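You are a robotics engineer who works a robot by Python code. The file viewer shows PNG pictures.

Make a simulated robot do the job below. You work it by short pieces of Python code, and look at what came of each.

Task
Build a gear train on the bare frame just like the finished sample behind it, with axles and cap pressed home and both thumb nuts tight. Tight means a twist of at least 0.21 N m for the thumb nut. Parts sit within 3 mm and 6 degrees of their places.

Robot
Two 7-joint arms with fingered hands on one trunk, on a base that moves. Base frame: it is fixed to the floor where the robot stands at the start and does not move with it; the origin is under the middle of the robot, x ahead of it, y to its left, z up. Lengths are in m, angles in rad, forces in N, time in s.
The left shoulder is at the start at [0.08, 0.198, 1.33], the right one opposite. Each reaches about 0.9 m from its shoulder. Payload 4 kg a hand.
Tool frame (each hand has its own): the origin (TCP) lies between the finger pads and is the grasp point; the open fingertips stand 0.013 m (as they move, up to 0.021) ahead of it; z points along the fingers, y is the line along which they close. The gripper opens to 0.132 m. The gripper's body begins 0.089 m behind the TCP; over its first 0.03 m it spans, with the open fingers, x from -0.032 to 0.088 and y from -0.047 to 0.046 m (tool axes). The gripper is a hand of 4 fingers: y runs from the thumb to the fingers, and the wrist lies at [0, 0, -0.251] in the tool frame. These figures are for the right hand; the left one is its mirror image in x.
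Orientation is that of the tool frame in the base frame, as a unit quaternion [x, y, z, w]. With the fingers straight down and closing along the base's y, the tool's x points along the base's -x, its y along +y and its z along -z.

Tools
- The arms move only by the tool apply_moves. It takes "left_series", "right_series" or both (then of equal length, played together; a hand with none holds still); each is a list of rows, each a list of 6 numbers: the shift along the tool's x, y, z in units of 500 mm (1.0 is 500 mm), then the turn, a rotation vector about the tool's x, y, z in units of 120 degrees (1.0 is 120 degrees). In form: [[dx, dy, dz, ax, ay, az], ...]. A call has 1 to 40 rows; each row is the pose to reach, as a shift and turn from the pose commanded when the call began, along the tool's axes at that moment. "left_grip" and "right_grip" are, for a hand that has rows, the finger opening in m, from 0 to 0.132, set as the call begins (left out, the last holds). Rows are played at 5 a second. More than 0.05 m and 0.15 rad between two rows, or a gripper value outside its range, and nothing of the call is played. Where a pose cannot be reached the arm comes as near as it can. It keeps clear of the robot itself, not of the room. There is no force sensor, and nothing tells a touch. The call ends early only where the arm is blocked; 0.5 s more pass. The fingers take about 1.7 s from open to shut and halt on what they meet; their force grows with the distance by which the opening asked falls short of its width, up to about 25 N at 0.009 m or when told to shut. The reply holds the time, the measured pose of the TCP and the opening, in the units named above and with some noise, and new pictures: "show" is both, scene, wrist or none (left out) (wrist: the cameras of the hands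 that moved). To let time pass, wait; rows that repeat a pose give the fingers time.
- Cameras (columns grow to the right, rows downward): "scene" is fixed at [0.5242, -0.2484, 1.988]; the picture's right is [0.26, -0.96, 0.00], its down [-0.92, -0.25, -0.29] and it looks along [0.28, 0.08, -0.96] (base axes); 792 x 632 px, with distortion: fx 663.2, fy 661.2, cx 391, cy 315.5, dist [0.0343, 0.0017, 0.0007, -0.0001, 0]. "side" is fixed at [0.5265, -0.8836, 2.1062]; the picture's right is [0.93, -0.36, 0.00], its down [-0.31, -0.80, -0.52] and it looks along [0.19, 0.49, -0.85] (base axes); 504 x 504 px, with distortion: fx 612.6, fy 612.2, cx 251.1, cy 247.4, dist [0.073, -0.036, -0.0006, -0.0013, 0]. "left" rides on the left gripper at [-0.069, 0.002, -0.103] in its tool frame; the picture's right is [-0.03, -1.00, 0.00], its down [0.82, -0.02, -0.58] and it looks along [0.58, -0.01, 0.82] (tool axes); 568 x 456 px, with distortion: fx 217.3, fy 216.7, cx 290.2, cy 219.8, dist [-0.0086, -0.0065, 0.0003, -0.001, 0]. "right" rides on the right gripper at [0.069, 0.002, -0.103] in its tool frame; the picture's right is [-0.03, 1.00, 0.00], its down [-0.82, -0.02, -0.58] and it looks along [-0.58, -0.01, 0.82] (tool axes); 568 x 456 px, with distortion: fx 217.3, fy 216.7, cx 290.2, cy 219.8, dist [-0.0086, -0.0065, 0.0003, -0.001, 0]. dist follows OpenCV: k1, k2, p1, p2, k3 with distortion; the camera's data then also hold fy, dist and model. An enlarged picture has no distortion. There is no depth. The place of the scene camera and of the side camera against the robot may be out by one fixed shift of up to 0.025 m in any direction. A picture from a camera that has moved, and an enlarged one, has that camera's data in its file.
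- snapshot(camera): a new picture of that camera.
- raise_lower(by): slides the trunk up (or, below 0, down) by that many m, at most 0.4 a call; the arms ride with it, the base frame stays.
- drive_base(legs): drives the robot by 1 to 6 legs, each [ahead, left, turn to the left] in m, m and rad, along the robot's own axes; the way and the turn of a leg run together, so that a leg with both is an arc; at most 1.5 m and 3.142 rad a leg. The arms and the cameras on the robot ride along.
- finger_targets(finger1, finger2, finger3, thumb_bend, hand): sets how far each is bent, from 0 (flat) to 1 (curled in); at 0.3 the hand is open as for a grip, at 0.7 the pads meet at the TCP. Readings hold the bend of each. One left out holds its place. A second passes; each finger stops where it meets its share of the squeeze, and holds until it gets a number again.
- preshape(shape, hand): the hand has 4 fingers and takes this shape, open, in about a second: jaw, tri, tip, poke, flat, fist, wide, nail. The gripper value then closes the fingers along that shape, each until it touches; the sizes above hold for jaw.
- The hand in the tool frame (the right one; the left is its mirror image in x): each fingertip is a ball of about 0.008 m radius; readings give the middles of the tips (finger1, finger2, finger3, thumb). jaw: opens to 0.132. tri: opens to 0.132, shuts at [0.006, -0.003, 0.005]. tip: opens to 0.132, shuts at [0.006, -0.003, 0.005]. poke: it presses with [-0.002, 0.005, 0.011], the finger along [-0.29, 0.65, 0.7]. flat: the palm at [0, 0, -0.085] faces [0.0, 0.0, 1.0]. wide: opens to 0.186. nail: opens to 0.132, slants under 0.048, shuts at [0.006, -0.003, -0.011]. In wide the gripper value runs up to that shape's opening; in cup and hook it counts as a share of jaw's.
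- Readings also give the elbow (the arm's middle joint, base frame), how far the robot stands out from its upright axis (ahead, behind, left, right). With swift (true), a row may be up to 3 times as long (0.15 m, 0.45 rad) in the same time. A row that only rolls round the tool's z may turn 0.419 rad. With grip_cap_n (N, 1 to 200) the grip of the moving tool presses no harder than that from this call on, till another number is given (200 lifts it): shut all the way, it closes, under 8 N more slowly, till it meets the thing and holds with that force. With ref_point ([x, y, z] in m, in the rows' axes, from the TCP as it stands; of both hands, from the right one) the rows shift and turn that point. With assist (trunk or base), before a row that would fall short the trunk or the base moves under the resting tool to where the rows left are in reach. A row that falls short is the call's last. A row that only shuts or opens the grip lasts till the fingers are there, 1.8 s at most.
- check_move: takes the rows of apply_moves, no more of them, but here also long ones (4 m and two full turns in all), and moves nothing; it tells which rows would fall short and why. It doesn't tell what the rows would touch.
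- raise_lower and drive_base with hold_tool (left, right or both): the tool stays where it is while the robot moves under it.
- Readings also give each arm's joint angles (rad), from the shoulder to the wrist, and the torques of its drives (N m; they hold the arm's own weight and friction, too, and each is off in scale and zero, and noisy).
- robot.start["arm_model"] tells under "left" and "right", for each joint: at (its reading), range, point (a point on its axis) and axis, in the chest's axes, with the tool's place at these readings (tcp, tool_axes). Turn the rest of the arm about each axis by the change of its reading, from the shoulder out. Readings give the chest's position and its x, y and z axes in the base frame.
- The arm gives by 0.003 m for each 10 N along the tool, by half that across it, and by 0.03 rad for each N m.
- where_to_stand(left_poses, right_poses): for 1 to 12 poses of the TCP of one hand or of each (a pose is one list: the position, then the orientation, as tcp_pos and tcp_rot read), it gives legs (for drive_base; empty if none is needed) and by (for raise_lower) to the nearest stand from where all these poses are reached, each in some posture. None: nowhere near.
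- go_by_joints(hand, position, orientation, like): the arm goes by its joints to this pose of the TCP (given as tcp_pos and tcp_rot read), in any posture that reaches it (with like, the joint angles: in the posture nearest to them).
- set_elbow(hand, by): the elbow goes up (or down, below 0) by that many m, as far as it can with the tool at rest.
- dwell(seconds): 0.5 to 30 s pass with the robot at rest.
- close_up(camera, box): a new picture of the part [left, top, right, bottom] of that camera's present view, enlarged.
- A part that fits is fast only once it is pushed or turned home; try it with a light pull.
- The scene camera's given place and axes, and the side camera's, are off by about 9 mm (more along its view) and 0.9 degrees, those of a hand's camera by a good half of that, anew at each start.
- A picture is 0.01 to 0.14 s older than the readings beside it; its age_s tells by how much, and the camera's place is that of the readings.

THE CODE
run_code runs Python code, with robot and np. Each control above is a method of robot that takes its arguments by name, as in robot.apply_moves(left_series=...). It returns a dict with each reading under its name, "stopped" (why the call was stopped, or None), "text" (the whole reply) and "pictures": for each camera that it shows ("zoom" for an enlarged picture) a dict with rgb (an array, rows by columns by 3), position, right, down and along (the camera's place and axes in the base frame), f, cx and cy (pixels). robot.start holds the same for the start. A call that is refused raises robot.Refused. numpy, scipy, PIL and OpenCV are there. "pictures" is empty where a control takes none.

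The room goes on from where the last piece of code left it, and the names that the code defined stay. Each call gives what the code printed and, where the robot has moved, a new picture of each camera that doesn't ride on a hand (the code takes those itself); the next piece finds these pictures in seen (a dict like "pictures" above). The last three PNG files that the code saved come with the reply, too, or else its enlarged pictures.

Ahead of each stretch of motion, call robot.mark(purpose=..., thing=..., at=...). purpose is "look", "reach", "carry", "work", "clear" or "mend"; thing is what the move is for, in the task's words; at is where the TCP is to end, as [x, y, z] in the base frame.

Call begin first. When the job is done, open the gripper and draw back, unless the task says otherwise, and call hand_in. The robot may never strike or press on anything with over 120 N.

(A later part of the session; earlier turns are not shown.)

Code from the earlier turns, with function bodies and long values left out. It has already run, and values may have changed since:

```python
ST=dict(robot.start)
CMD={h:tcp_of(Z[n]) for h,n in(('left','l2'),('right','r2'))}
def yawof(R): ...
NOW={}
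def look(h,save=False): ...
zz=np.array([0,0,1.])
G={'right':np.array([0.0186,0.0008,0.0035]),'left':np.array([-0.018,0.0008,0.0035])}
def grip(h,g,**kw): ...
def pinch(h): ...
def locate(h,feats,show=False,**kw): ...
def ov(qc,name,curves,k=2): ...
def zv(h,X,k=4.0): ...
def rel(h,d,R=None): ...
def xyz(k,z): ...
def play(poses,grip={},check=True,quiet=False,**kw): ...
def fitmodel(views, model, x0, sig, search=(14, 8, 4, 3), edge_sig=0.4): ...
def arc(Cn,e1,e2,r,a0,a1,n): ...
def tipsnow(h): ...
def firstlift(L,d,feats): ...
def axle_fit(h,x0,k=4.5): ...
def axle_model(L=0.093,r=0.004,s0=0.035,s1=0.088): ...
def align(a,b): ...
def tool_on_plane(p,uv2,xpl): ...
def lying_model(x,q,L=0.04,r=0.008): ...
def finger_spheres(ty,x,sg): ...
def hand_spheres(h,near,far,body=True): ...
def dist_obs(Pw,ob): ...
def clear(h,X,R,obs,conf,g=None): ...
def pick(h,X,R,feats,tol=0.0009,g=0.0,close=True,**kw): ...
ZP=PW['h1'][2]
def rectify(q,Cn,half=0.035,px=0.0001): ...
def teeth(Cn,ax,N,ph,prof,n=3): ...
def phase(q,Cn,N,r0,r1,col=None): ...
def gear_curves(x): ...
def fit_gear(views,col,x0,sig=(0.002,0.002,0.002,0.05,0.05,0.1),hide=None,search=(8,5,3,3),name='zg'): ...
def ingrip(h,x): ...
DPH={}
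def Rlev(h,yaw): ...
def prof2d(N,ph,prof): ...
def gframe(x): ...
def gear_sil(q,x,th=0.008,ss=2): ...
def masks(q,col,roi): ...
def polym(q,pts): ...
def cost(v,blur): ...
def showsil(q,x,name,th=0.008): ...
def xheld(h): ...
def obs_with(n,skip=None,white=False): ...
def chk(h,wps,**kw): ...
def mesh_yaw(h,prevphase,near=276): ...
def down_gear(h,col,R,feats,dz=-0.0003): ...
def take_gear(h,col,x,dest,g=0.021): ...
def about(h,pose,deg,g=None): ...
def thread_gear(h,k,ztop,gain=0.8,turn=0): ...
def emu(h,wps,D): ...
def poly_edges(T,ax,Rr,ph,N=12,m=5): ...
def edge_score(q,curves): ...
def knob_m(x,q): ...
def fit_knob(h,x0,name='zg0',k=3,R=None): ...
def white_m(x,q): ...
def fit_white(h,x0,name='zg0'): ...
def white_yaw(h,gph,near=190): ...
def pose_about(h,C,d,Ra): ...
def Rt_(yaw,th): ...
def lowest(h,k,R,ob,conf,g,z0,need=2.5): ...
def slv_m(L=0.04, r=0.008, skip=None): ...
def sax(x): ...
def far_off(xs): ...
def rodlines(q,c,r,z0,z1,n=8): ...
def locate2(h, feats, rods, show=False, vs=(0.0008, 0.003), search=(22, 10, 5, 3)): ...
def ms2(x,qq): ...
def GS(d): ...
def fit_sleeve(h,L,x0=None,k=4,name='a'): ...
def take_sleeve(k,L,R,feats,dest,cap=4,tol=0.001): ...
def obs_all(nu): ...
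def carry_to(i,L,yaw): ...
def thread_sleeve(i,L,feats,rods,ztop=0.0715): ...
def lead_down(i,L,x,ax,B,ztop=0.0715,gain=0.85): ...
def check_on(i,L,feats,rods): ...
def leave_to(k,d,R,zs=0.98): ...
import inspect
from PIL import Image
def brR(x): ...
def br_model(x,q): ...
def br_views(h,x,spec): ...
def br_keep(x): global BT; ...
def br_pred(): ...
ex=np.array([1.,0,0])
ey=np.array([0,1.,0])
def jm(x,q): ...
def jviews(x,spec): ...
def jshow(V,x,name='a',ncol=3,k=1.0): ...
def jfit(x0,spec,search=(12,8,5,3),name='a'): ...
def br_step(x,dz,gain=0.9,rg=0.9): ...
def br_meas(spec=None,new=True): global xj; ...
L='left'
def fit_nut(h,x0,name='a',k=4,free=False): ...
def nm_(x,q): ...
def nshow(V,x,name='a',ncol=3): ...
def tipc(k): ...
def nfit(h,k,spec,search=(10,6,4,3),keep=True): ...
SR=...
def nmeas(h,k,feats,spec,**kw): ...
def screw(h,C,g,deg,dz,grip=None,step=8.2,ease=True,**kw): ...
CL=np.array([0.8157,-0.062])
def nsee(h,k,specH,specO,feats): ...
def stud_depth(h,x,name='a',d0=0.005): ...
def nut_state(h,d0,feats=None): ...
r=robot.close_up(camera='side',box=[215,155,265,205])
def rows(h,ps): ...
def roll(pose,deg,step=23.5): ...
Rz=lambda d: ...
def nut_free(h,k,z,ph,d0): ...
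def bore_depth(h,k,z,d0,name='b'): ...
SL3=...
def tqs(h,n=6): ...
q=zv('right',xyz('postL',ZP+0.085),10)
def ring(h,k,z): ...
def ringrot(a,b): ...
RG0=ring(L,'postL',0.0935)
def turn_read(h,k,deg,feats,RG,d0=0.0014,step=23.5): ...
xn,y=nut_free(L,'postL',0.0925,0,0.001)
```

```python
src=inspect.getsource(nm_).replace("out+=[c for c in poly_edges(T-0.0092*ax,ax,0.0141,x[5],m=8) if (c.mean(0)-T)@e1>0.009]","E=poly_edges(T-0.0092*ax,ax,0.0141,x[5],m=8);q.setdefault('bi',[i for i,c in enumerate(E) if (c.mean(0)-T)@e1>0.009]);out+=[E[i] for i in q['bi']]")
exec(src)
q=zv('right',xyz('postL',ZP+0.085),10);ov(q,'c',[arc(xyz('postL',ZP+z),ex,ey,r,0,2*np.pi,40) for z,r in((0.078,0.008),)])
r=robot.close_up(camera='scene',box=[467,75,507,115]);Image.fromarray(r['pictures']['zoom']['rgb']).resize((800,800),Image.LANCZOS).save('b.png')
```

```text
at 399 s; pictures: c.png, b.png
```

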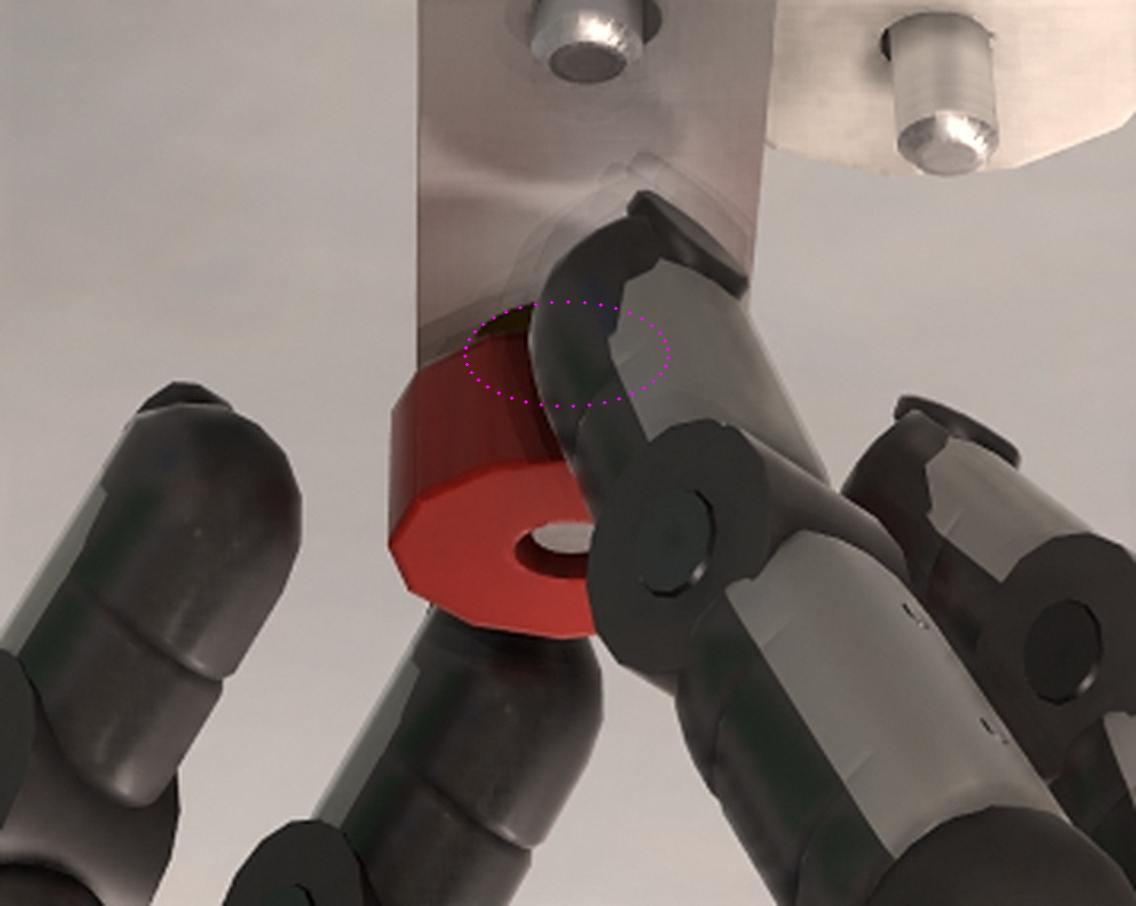

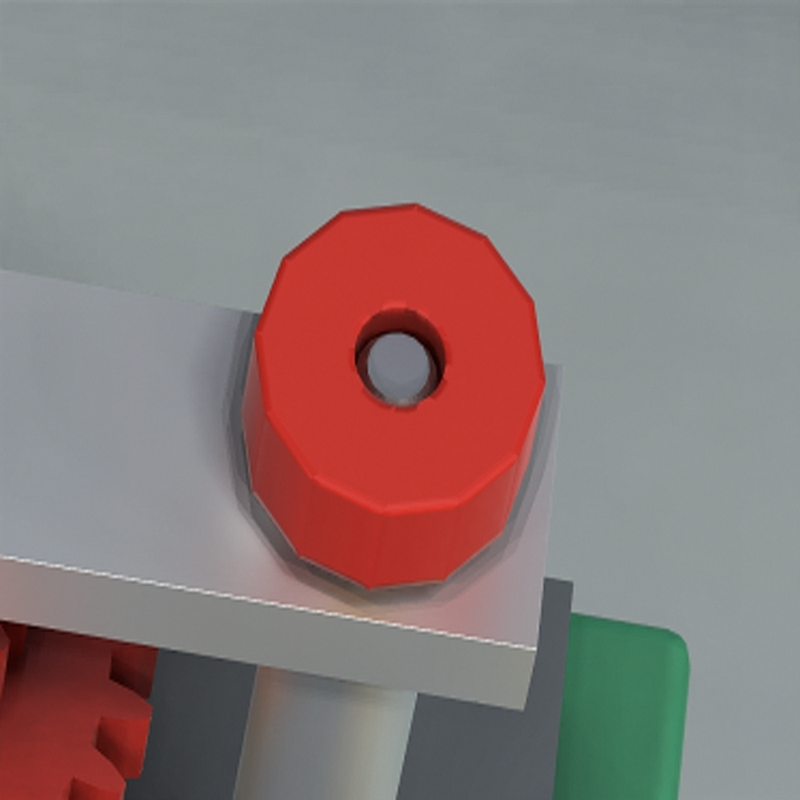

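```python
play({L:roll(CMD[L],-180)});locate(L,['f_sFL','f_sBL'])
xn=fit_nut(L,np.r_[xyz('postL',ZP+0.0925),0,0,np.radians(4),0.0141]);RG0=ring(L,'postL',0.0926);print('tq7 free',ST['left_joint torques'][6])
grip(L,0.0);tipsnow(L)
play({L:[CMD[L]]*2+roll(CMD[L],45,12)});locate(L,['f_sFL','f_sBL']);tipsnow(L)
y=bore_depth(L,'postL',0.0926,0.001);print('tq7',ST['left_joint torques'][6],'nut turned cw',ringrot(RG0,ring(L,'postL',0.0926)))
```

```text
left l261 tcp [ 0.8156 -0.0623  0.9628] yaw 317.19 err mm [-0.1 -0.3  1.6] mrad [-1.  -3.4  3.4] grip 0.0264 q [-0.276, -0.517, 0.977, 1.431, 2.22, 2.414, 0.175] tq [-0.94, 4.27, 9.96, 5.02, -0.05, -0.02, 0.03]
{'f_sFL': (-1.1, -1.5)}
pnp l261 1 [ 1.24 -0.14  0.07  0.24  2.6   1.46] res 0.1
true [ 0.8165 -0.061   0.9626] yaw 317.21 tilt [5.2 1.4]
nut [ 0.8165 -0.0624  0.9611] tilt [-0.8  0.4] corner 4.5 0.23 tool [0.87 1.05 1.55]
tq7 free 0.03
left l262 tcp [ 0.8153 -0.0623  0.962 ] yaw 316.87 err mm [-0.4 -0.3  0.8] mrad [-1.5 -3.8 -2.2] grip 0.0 q [-0.276, -0.517, 0.977, 1.428, 2.222, 2.414, 0.169] tq [-0.75, 4.84, 9.96, 5.24, -0.55, -0.21, 0.05]
402.9 0.0 [0.72, 0.71, 0.71, 0.7] [[-18.2, 4.0, 4.0], [18.7, 4.2, 4.8], [18.3, -5.4, 5.1], [-18.4, -2.1, 4.1]]
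left l263 tcp [ 0.8165 -0.0635  0.9621] yaw 271.78 err mm [ 0.8 -1.5  0.9] mrad [ 0.1  5.1 -3.8] grip 0.0 q [-0.274, -0.576, 1.1, 1.325, 2.267, 2.351, -0.576] tq [1.2, 4.51, 10.77, 5.42, -1.28, -0.68, -0.03]
{'f_sFL': (-0.2, -1.4), 'f_sBL': (0.4, -1.4)}
pnp l263 2 [-0.06 -1.17  0.46  2.15  0.15 -0.4 ] res 0.2
true [ 0.8164 -0.0626  0.9609] yaw 271.81 tilt [-5.4  2.2]
404.7 0.0 [0.71, 0.73, 0.71, 0.7] [[-18.0, 4.7, 5.7], [18.4, 0.1, 3.1], [18.3, -5.4, 5.1], [-20.3, -0.9, 3.0]]
stud top under bore rim 2.06 r 4.31 res 0.25
tq7 -0.03 nut turned cw [(np.int64(107), np.float64(0.42)), (np.int64(209), np.float64(0.24)), (np.int64(160), np.float64(0.24))]
at 405 s; pictures: scene, side, a.png, tmp_ov.png, b.png
```

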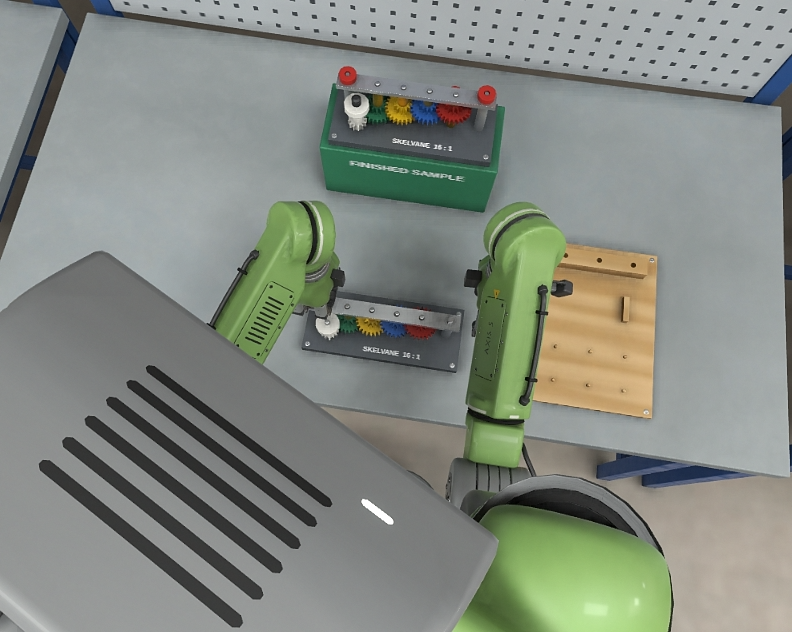

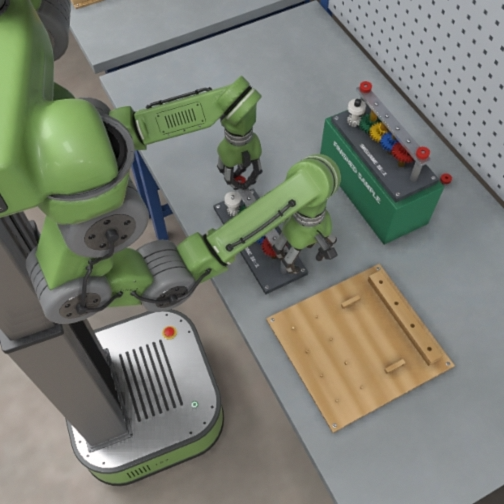

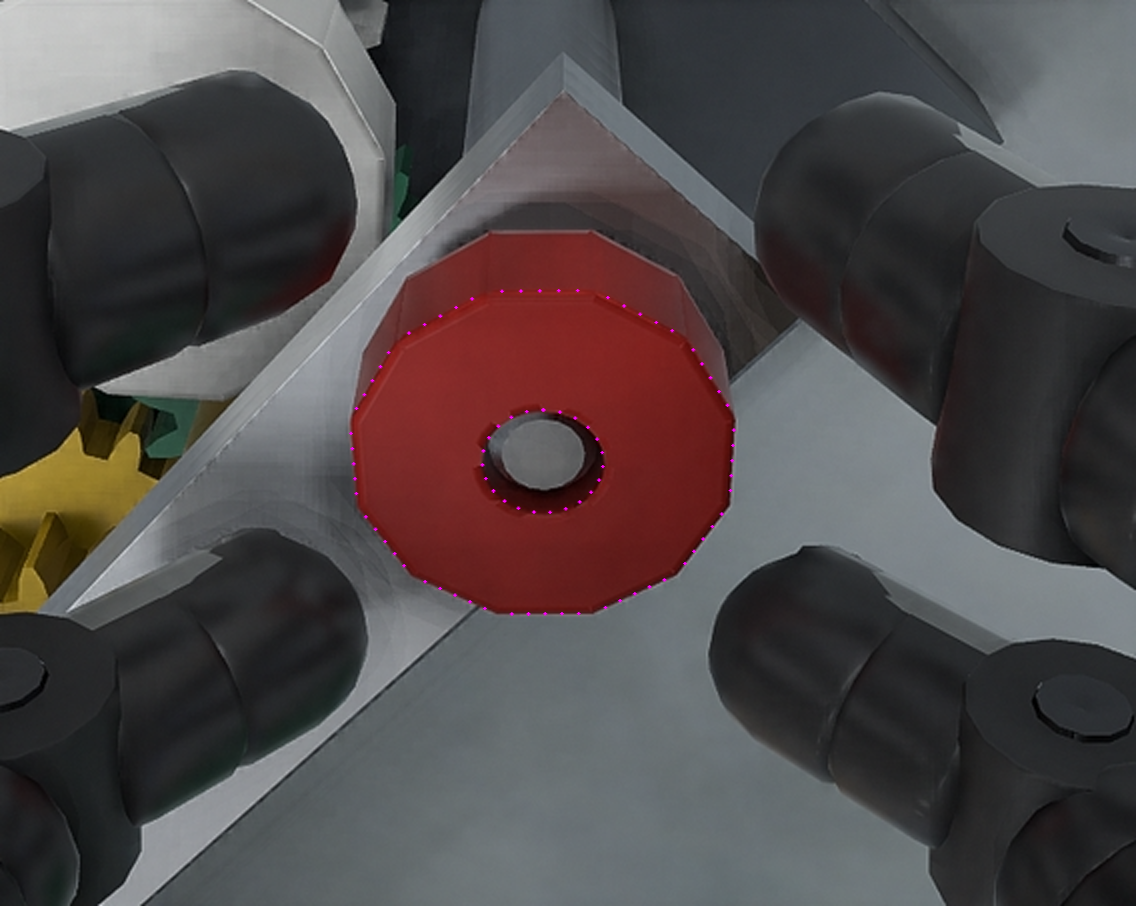

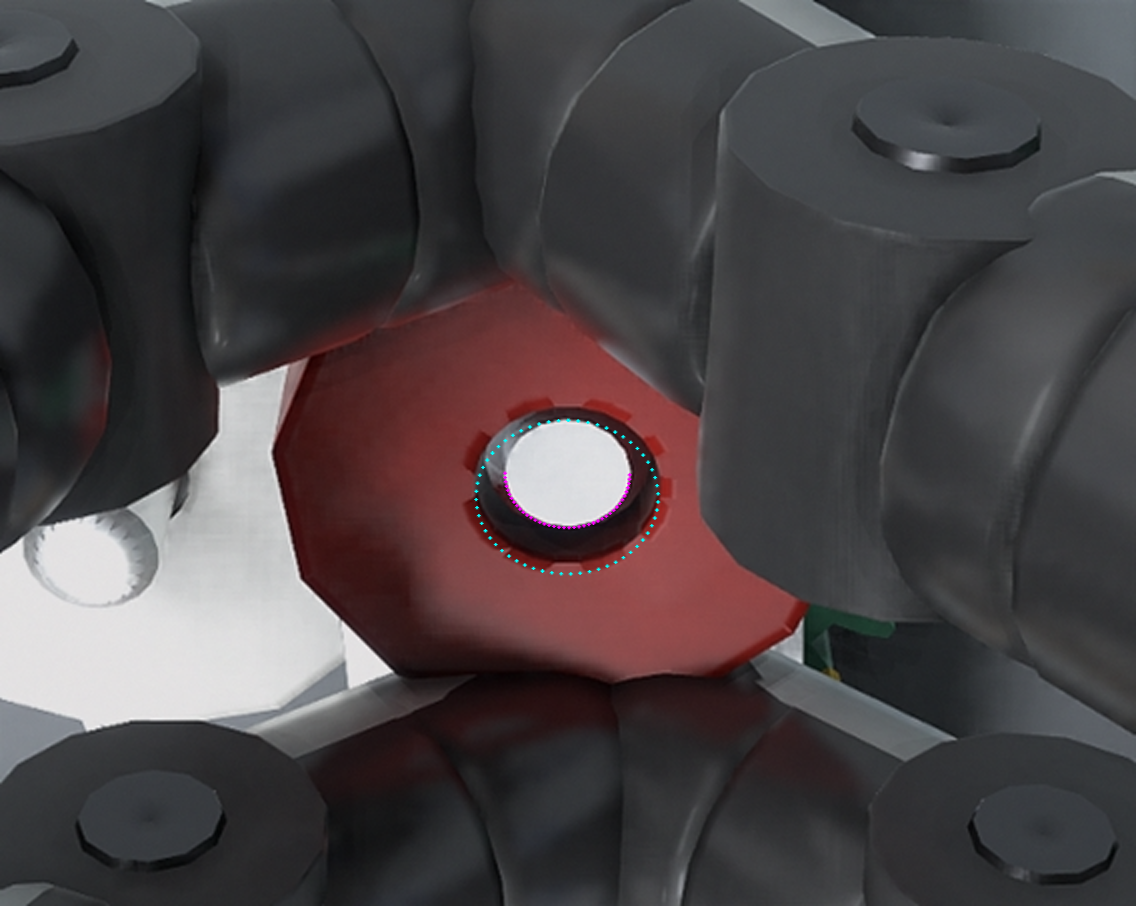

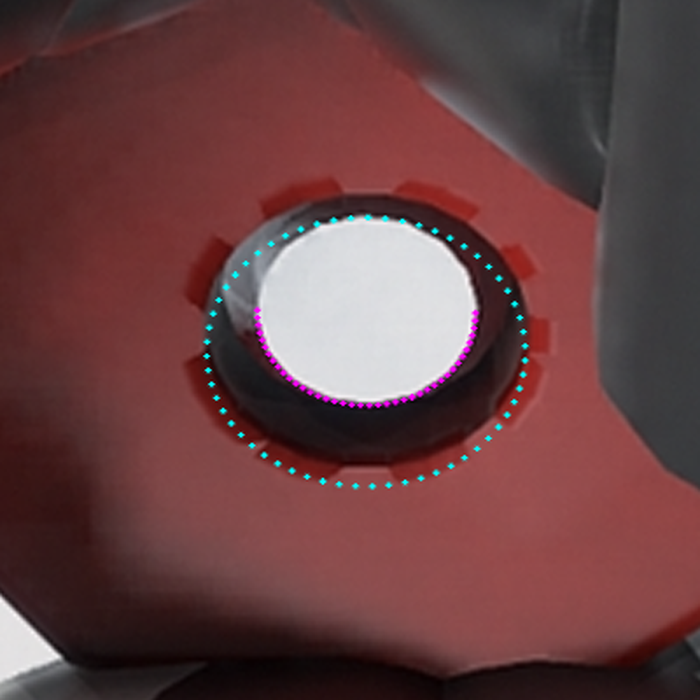

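```python
def hand_phase(h,k):
    # nut corner phase against the hand, from the visible left and right flats
    x0=np.r_[xyz(k,ZP+0.0922),0,0,0,0.0141];q=zv(h,x0[:3],6);P,R=NOW[h];best=None
    for ph in np.radians(np.arange(0,30,6)):
        x0[5]=ph;E=poly_edges(x0[:3],zz,0.0141,ph);idx=[i for i,c in enumerate(E) if abs((c.mean(0)-x0[:3])@R[:,1])>0.0095 and not(((c.mean(0)-x0[:3])@R[:,1])*(1 if h=='left' else -1)<0 and ((c.mean(0)-x0[:3])@R[:,0])*(1 if h=='left' else -1)<0.002)]
        m=lambda x,q:[poly_edges(x[:3],zz,0.0141,x[3],m=9)[i] for i in idx]
        x,e=fitmodel([q],m,np.r_[x0[:3],ph],np.array([0.0006,0.0006,0.0002,0.15]),search=(10,6,3))
        if best is None or e<best[1]:best=(x,e,m(x,q))
    x,e,c=best;ov(q,'a',[np.vstack(c)]);print('corner %.1f  dph %.1f res %.2f'%(np.degrees(x[3])%30,(np.degrees(x[3])-yawof(R))%30,e))
hand_phase(L,'postL')
play({L:roll(CMD[L],45,12)});locate(L,['f_sFL','f_sBL']);tipsnow(L);hand_phase(L,'postL');print('tq7',ST['left_joint torques'][6])
```

```text
corner 25.9  dph 24.1 res 0.15
left l264 tcp [ 0.815  -0.0621  0.9605] yaw 226.77 err mm [-0.7 -0.1 -0.7] mrad [ 2.2  6.2 -3.9] grip 0.0 q [-0.272, -0.637, 1.213, 1.232, 2.313, 2.281, -1.312] tq [1.44, 4.86, 11.56, 6.08, -1.63, -1.01, -0.03]
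{'f_sBL': (-0.9, 0.0)}
pnp l264 1 [ 0.46 -0.3  -0.2   0.99  1.13  0.51] res 0.0
true [ 0.8158 -0.0621  0.9604] yaw 226.79 tilt [-4.6  2.2]
406.1 0.0 [0.71, 0.73, 0.71, 0.7] [[-18.0, 4.7, 5.7], [18.4, 0.1, 3.1], [18.3, -5.4, 5.1], [-20.3, -0.9, 3.0]]
corner 11.1  dph 24.3 res 0.13
tq7 -0.03
at 406 s; pictures: scene, side, a.png
```

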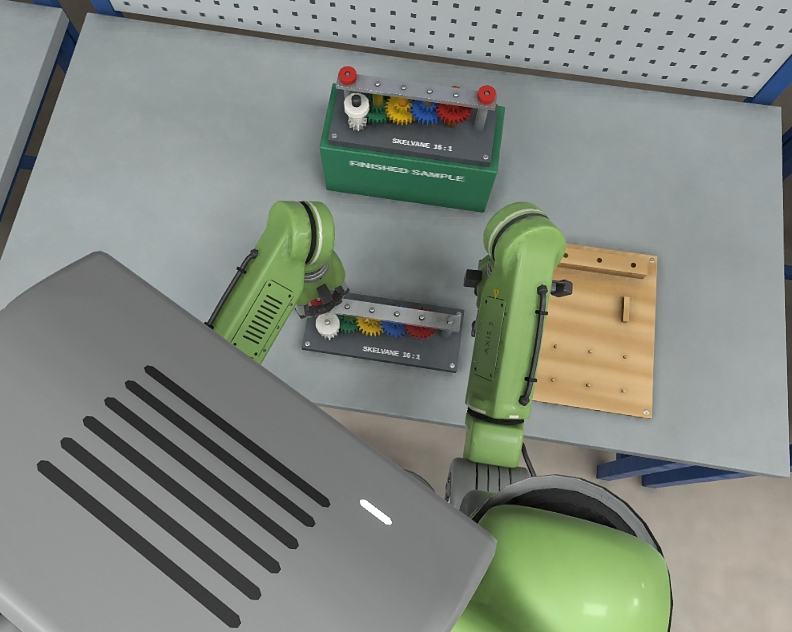

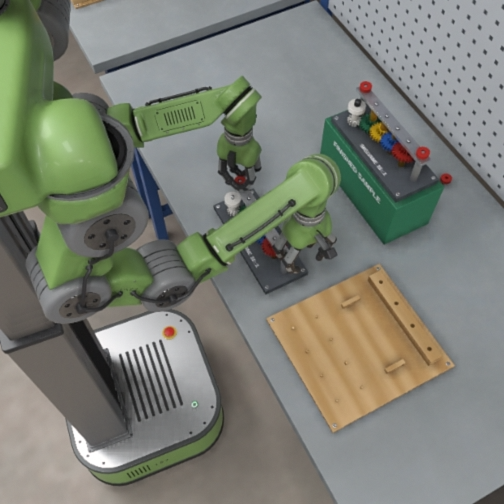

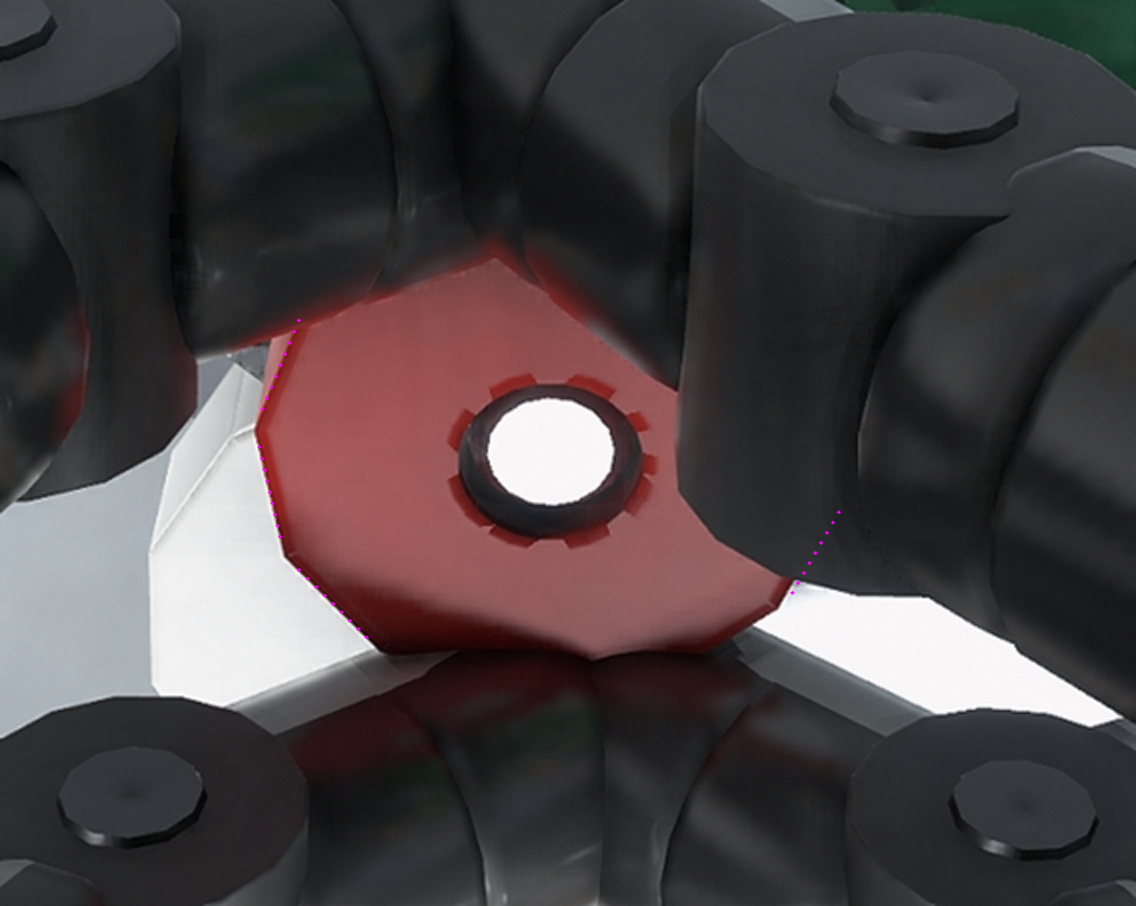

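```python
play({L:roll(CMD[L],45,12)});locate(L,['f_sFL','f_sBL']);tipsnow(L);hand_phase(L,'postL');print('tq7',ST['left_joint torques'][6],ST["left joints allow a turn about the tool's z of"])
```

```text
left l265 tcp [ 0.8159 -0.0619  0.9627] yaw 182.02 err mm [0.2 0.1 1.5] mrad [-0.2  1.5  0.4] grip 0.0 q [-0.272, -0.695, 1.319, 1.143, 2.358, 2.211, -2.051] tq [-0.74, 4.24, 10.68, 5.81, -0.45, -0.32, -0.04]
{'f_sBL': (0.0, -0.4)}
pnp l265 1 [-0.28  0.01 -0.03  0.01 -0.7  -0.37] res 0.0
true [ 0.8159 -0.0615  0.9627] yaw 182.02 tilt [-1.6  0.6]
407.4 0.0 [0.71, 0.74, 0.71, 0.7] [[-18.0, 4.7, 5.7], [17.8, -0.3, 3.3], [18.0, -6.7, 5.5], [-20.3, -0.9, 3.0]]
corner 29.6  dph 27.6 res 0.21
tq7 -0.04 [1.047, -5.585]
at 407 s; pictures: scene, side, a.png
```

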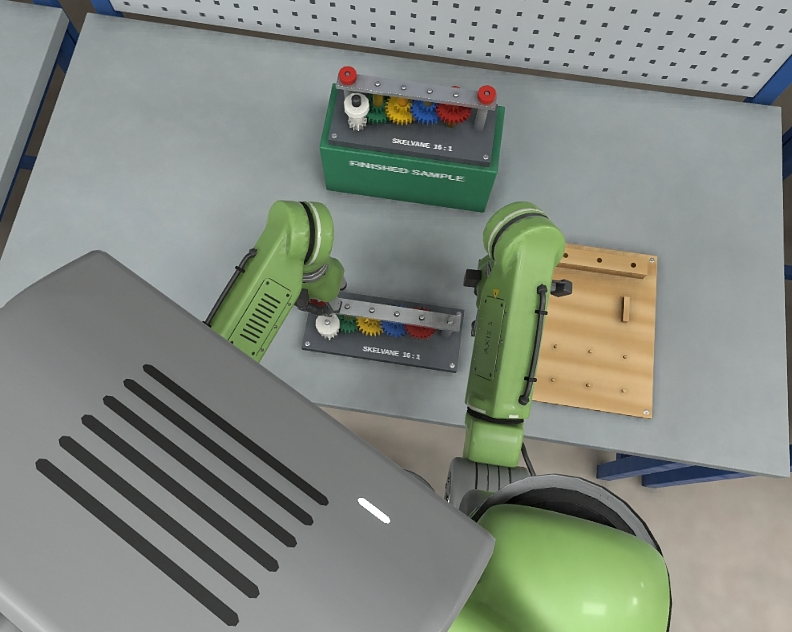

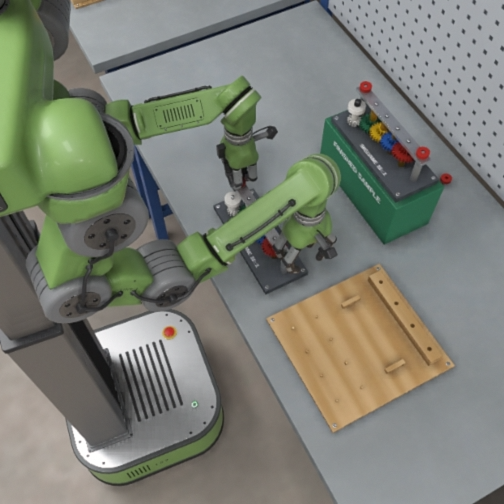

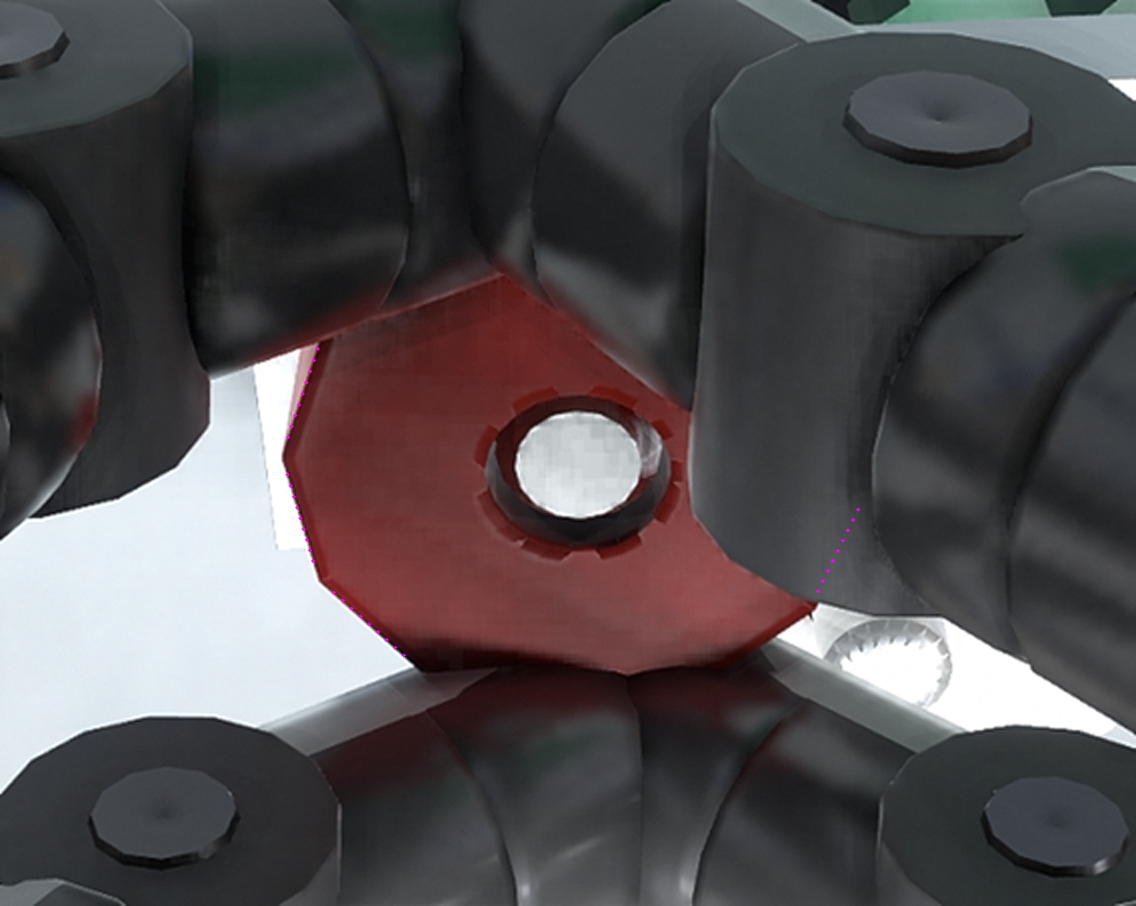

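```python
p1=rel(L,-0.0015*zz)
play({L:[p1]+roll(p1,48,12)});locate(L,['f_sFL','f_sBL']);tipsnow(L);hand_phase(L,'postL');print('tq7',ST['left_joint torques'][6],ST["left joints allow a turn about the tool's z of"])
look('right');locate('right',['f_sBL','f_sBR','f_sFL','b_sFL','b_sBL'])
q=zv('right',xyz('postL',ZP+0.085),10);ov(q,'c',[arc(xyz('postL',ZP+z),ex,ey,r,0,2*np.pi,40) for z,r in((0.078,0.008),)])
```

```text
left l266 tcp [ 0.816  -0.0628  0.9612] yaw 133.92 err mm [ 0.3 -0.8  1.5] mrad [ 3.3 -1.4 -1.5] grip 0.0 q [-0.274, -0.766, 1.464, 1.014, 2.41, 2.117, -2.833] tq [-0.41, 2.97, 8.91, 3.93, 0.0, 0.13, -0.05]
{'f_sBL': (0.2, -1.6)}
pnp l266 1 [-0.54  0.75  0.13 -2.05 -1.33 -0.9 ] res 0.1
true [ 0.8159 -0.0616  0.9616] yaw 133.92 tilt [1.1 5.9]
409.1 0.0 [0.7, 0.74, 0.7, 0.71] [[-18.6, 6.4, 6.1], [18.5, -1.5, 3.2], [18.0, -6.7, 5.5], [-20.1, 0.7, 1.8]]
corner 21.6  dph 7.7 res 0.13
tq7 -0.05 [0.175, -6.283]
{'f_sBR': (-0.2, -1.5), 'f_sFL': (-0.3, -0.7), 'b_sBL': (-0.8, -1.6)}
pnp r267 3 [ 0.27  1.37  0.81  0.99 -2.   -2.24] res 0.4
true [ 0.8553 -0.3294  1.0116] yaw 278.99 tilt [ 3.4 -2.4]
at 409 s; pictures: scene, side, a.png, c.png
```

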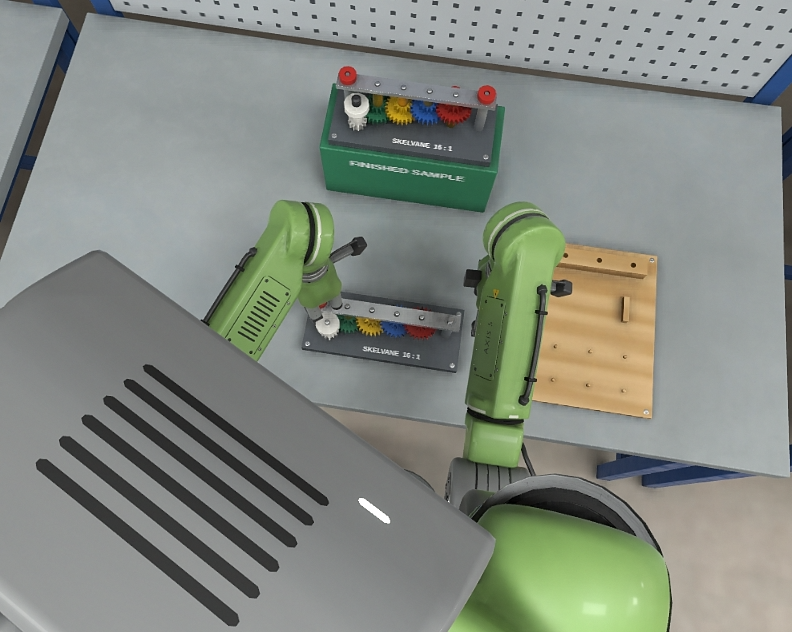

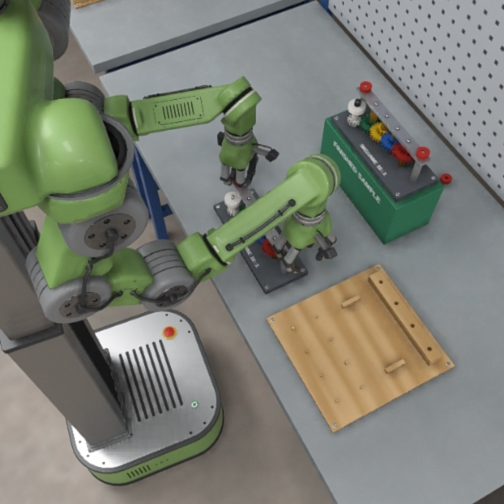

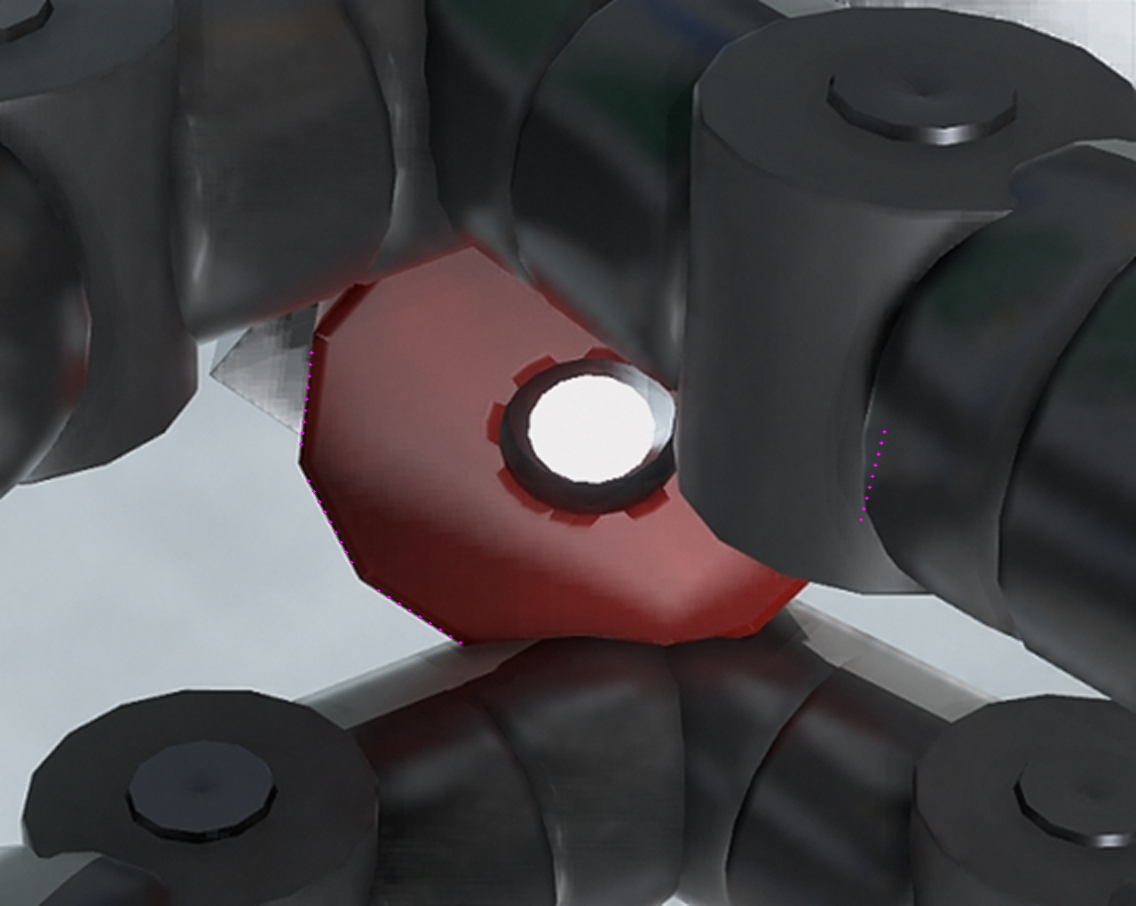

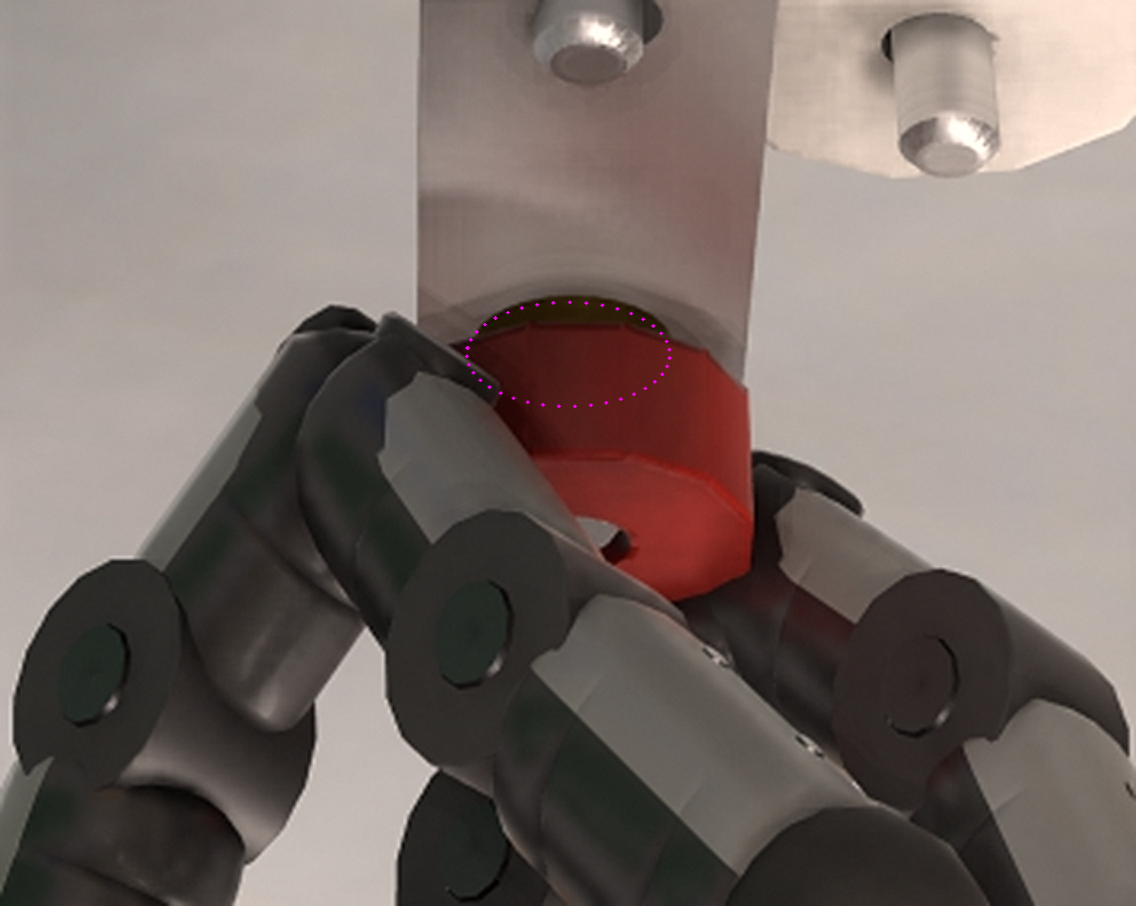

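```python
grip(L,0.034)
p1=(np.r_[CL,0.9615],CMD[L][1]);ps=[p1]+roll(p1,-(360-133.9+96.6-16))
gN=np.array([-0.0182,0.0012,0])
for f,d in((0.5,8),(1,16)):
    R=Rz(d)@ps[-1][1] if f==0.5 else Rz(8)@ps[-1][1];ps.append((np.r_[CL,0.9615-0.0013*f]-f*(R@gN),R))
play({L:ps});locate(L,['f_sFL','f_sBL'])
xn=fit_nut(L,np.r_[xyz('postL',ZP+0.092),0,0,np.radians(21.6),0.0141]);print('dph',(np.degrees(xn[5])-yawof(NOW[L][1]))%30,'tq7 free',ST['left_joint torques'][6],ST["left joints allow a turn about the tool's z of"]);y=stud_depth(L,xn,'b',0.0005)
tqF=np.array(ST['left_joint torques'])
```

```text
left l268 tcp [ 0.8156 -0.0624  0.9609] yaw 133.84 err mm [-0.1 -0.4  1.2] mrad [ 2.7 -0.3 -2.8] grip 0.0348 q [-0.274, -0.766, 1.464, 1.014, 2.41, 2.119, -2.834] tq [-0.99, 3.72, 10.92, 5.25, 0.0, 0.01, 0.05]
left l269 tcp [ 0.8136 -0.0441  0.9602] yaw 96.47 err mm [ 1.2 -0.  -0. ] mrad [-2.6 -1.1 -4.1] grip 0.0346 q [-0.22, -0.29, 0.534, 1.759, 2.016, 2.674, 2.342] tq [-1.19, 5.15, 8.12, 4.47, 0.01, 0.03, 0.06]
{'f_sBL': (0.5, -1.1)}
pnp l269 1 [ 0.24  0.62  0.23 -1.87  0.8  -0.14] res 0.1
true [ 0.8131 -0.0433  0.9605] yaw 96.50 tilt [ 0.2 -0.8]
nut [ 0.8163 -0.062   0.9596] tilt [-0.  -0.8] corner 20.4 0.24 tool [-18.89   1.01   0.87]
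dph 13.919586027280559 tq7 free 0.06 [5.76, -0.698]
stud top under nut top 0.36 r 3.01 side 0.00 res 0.02
at 415 s; pictures: scene, side, a.png, tmp_ov.png, b.png
```

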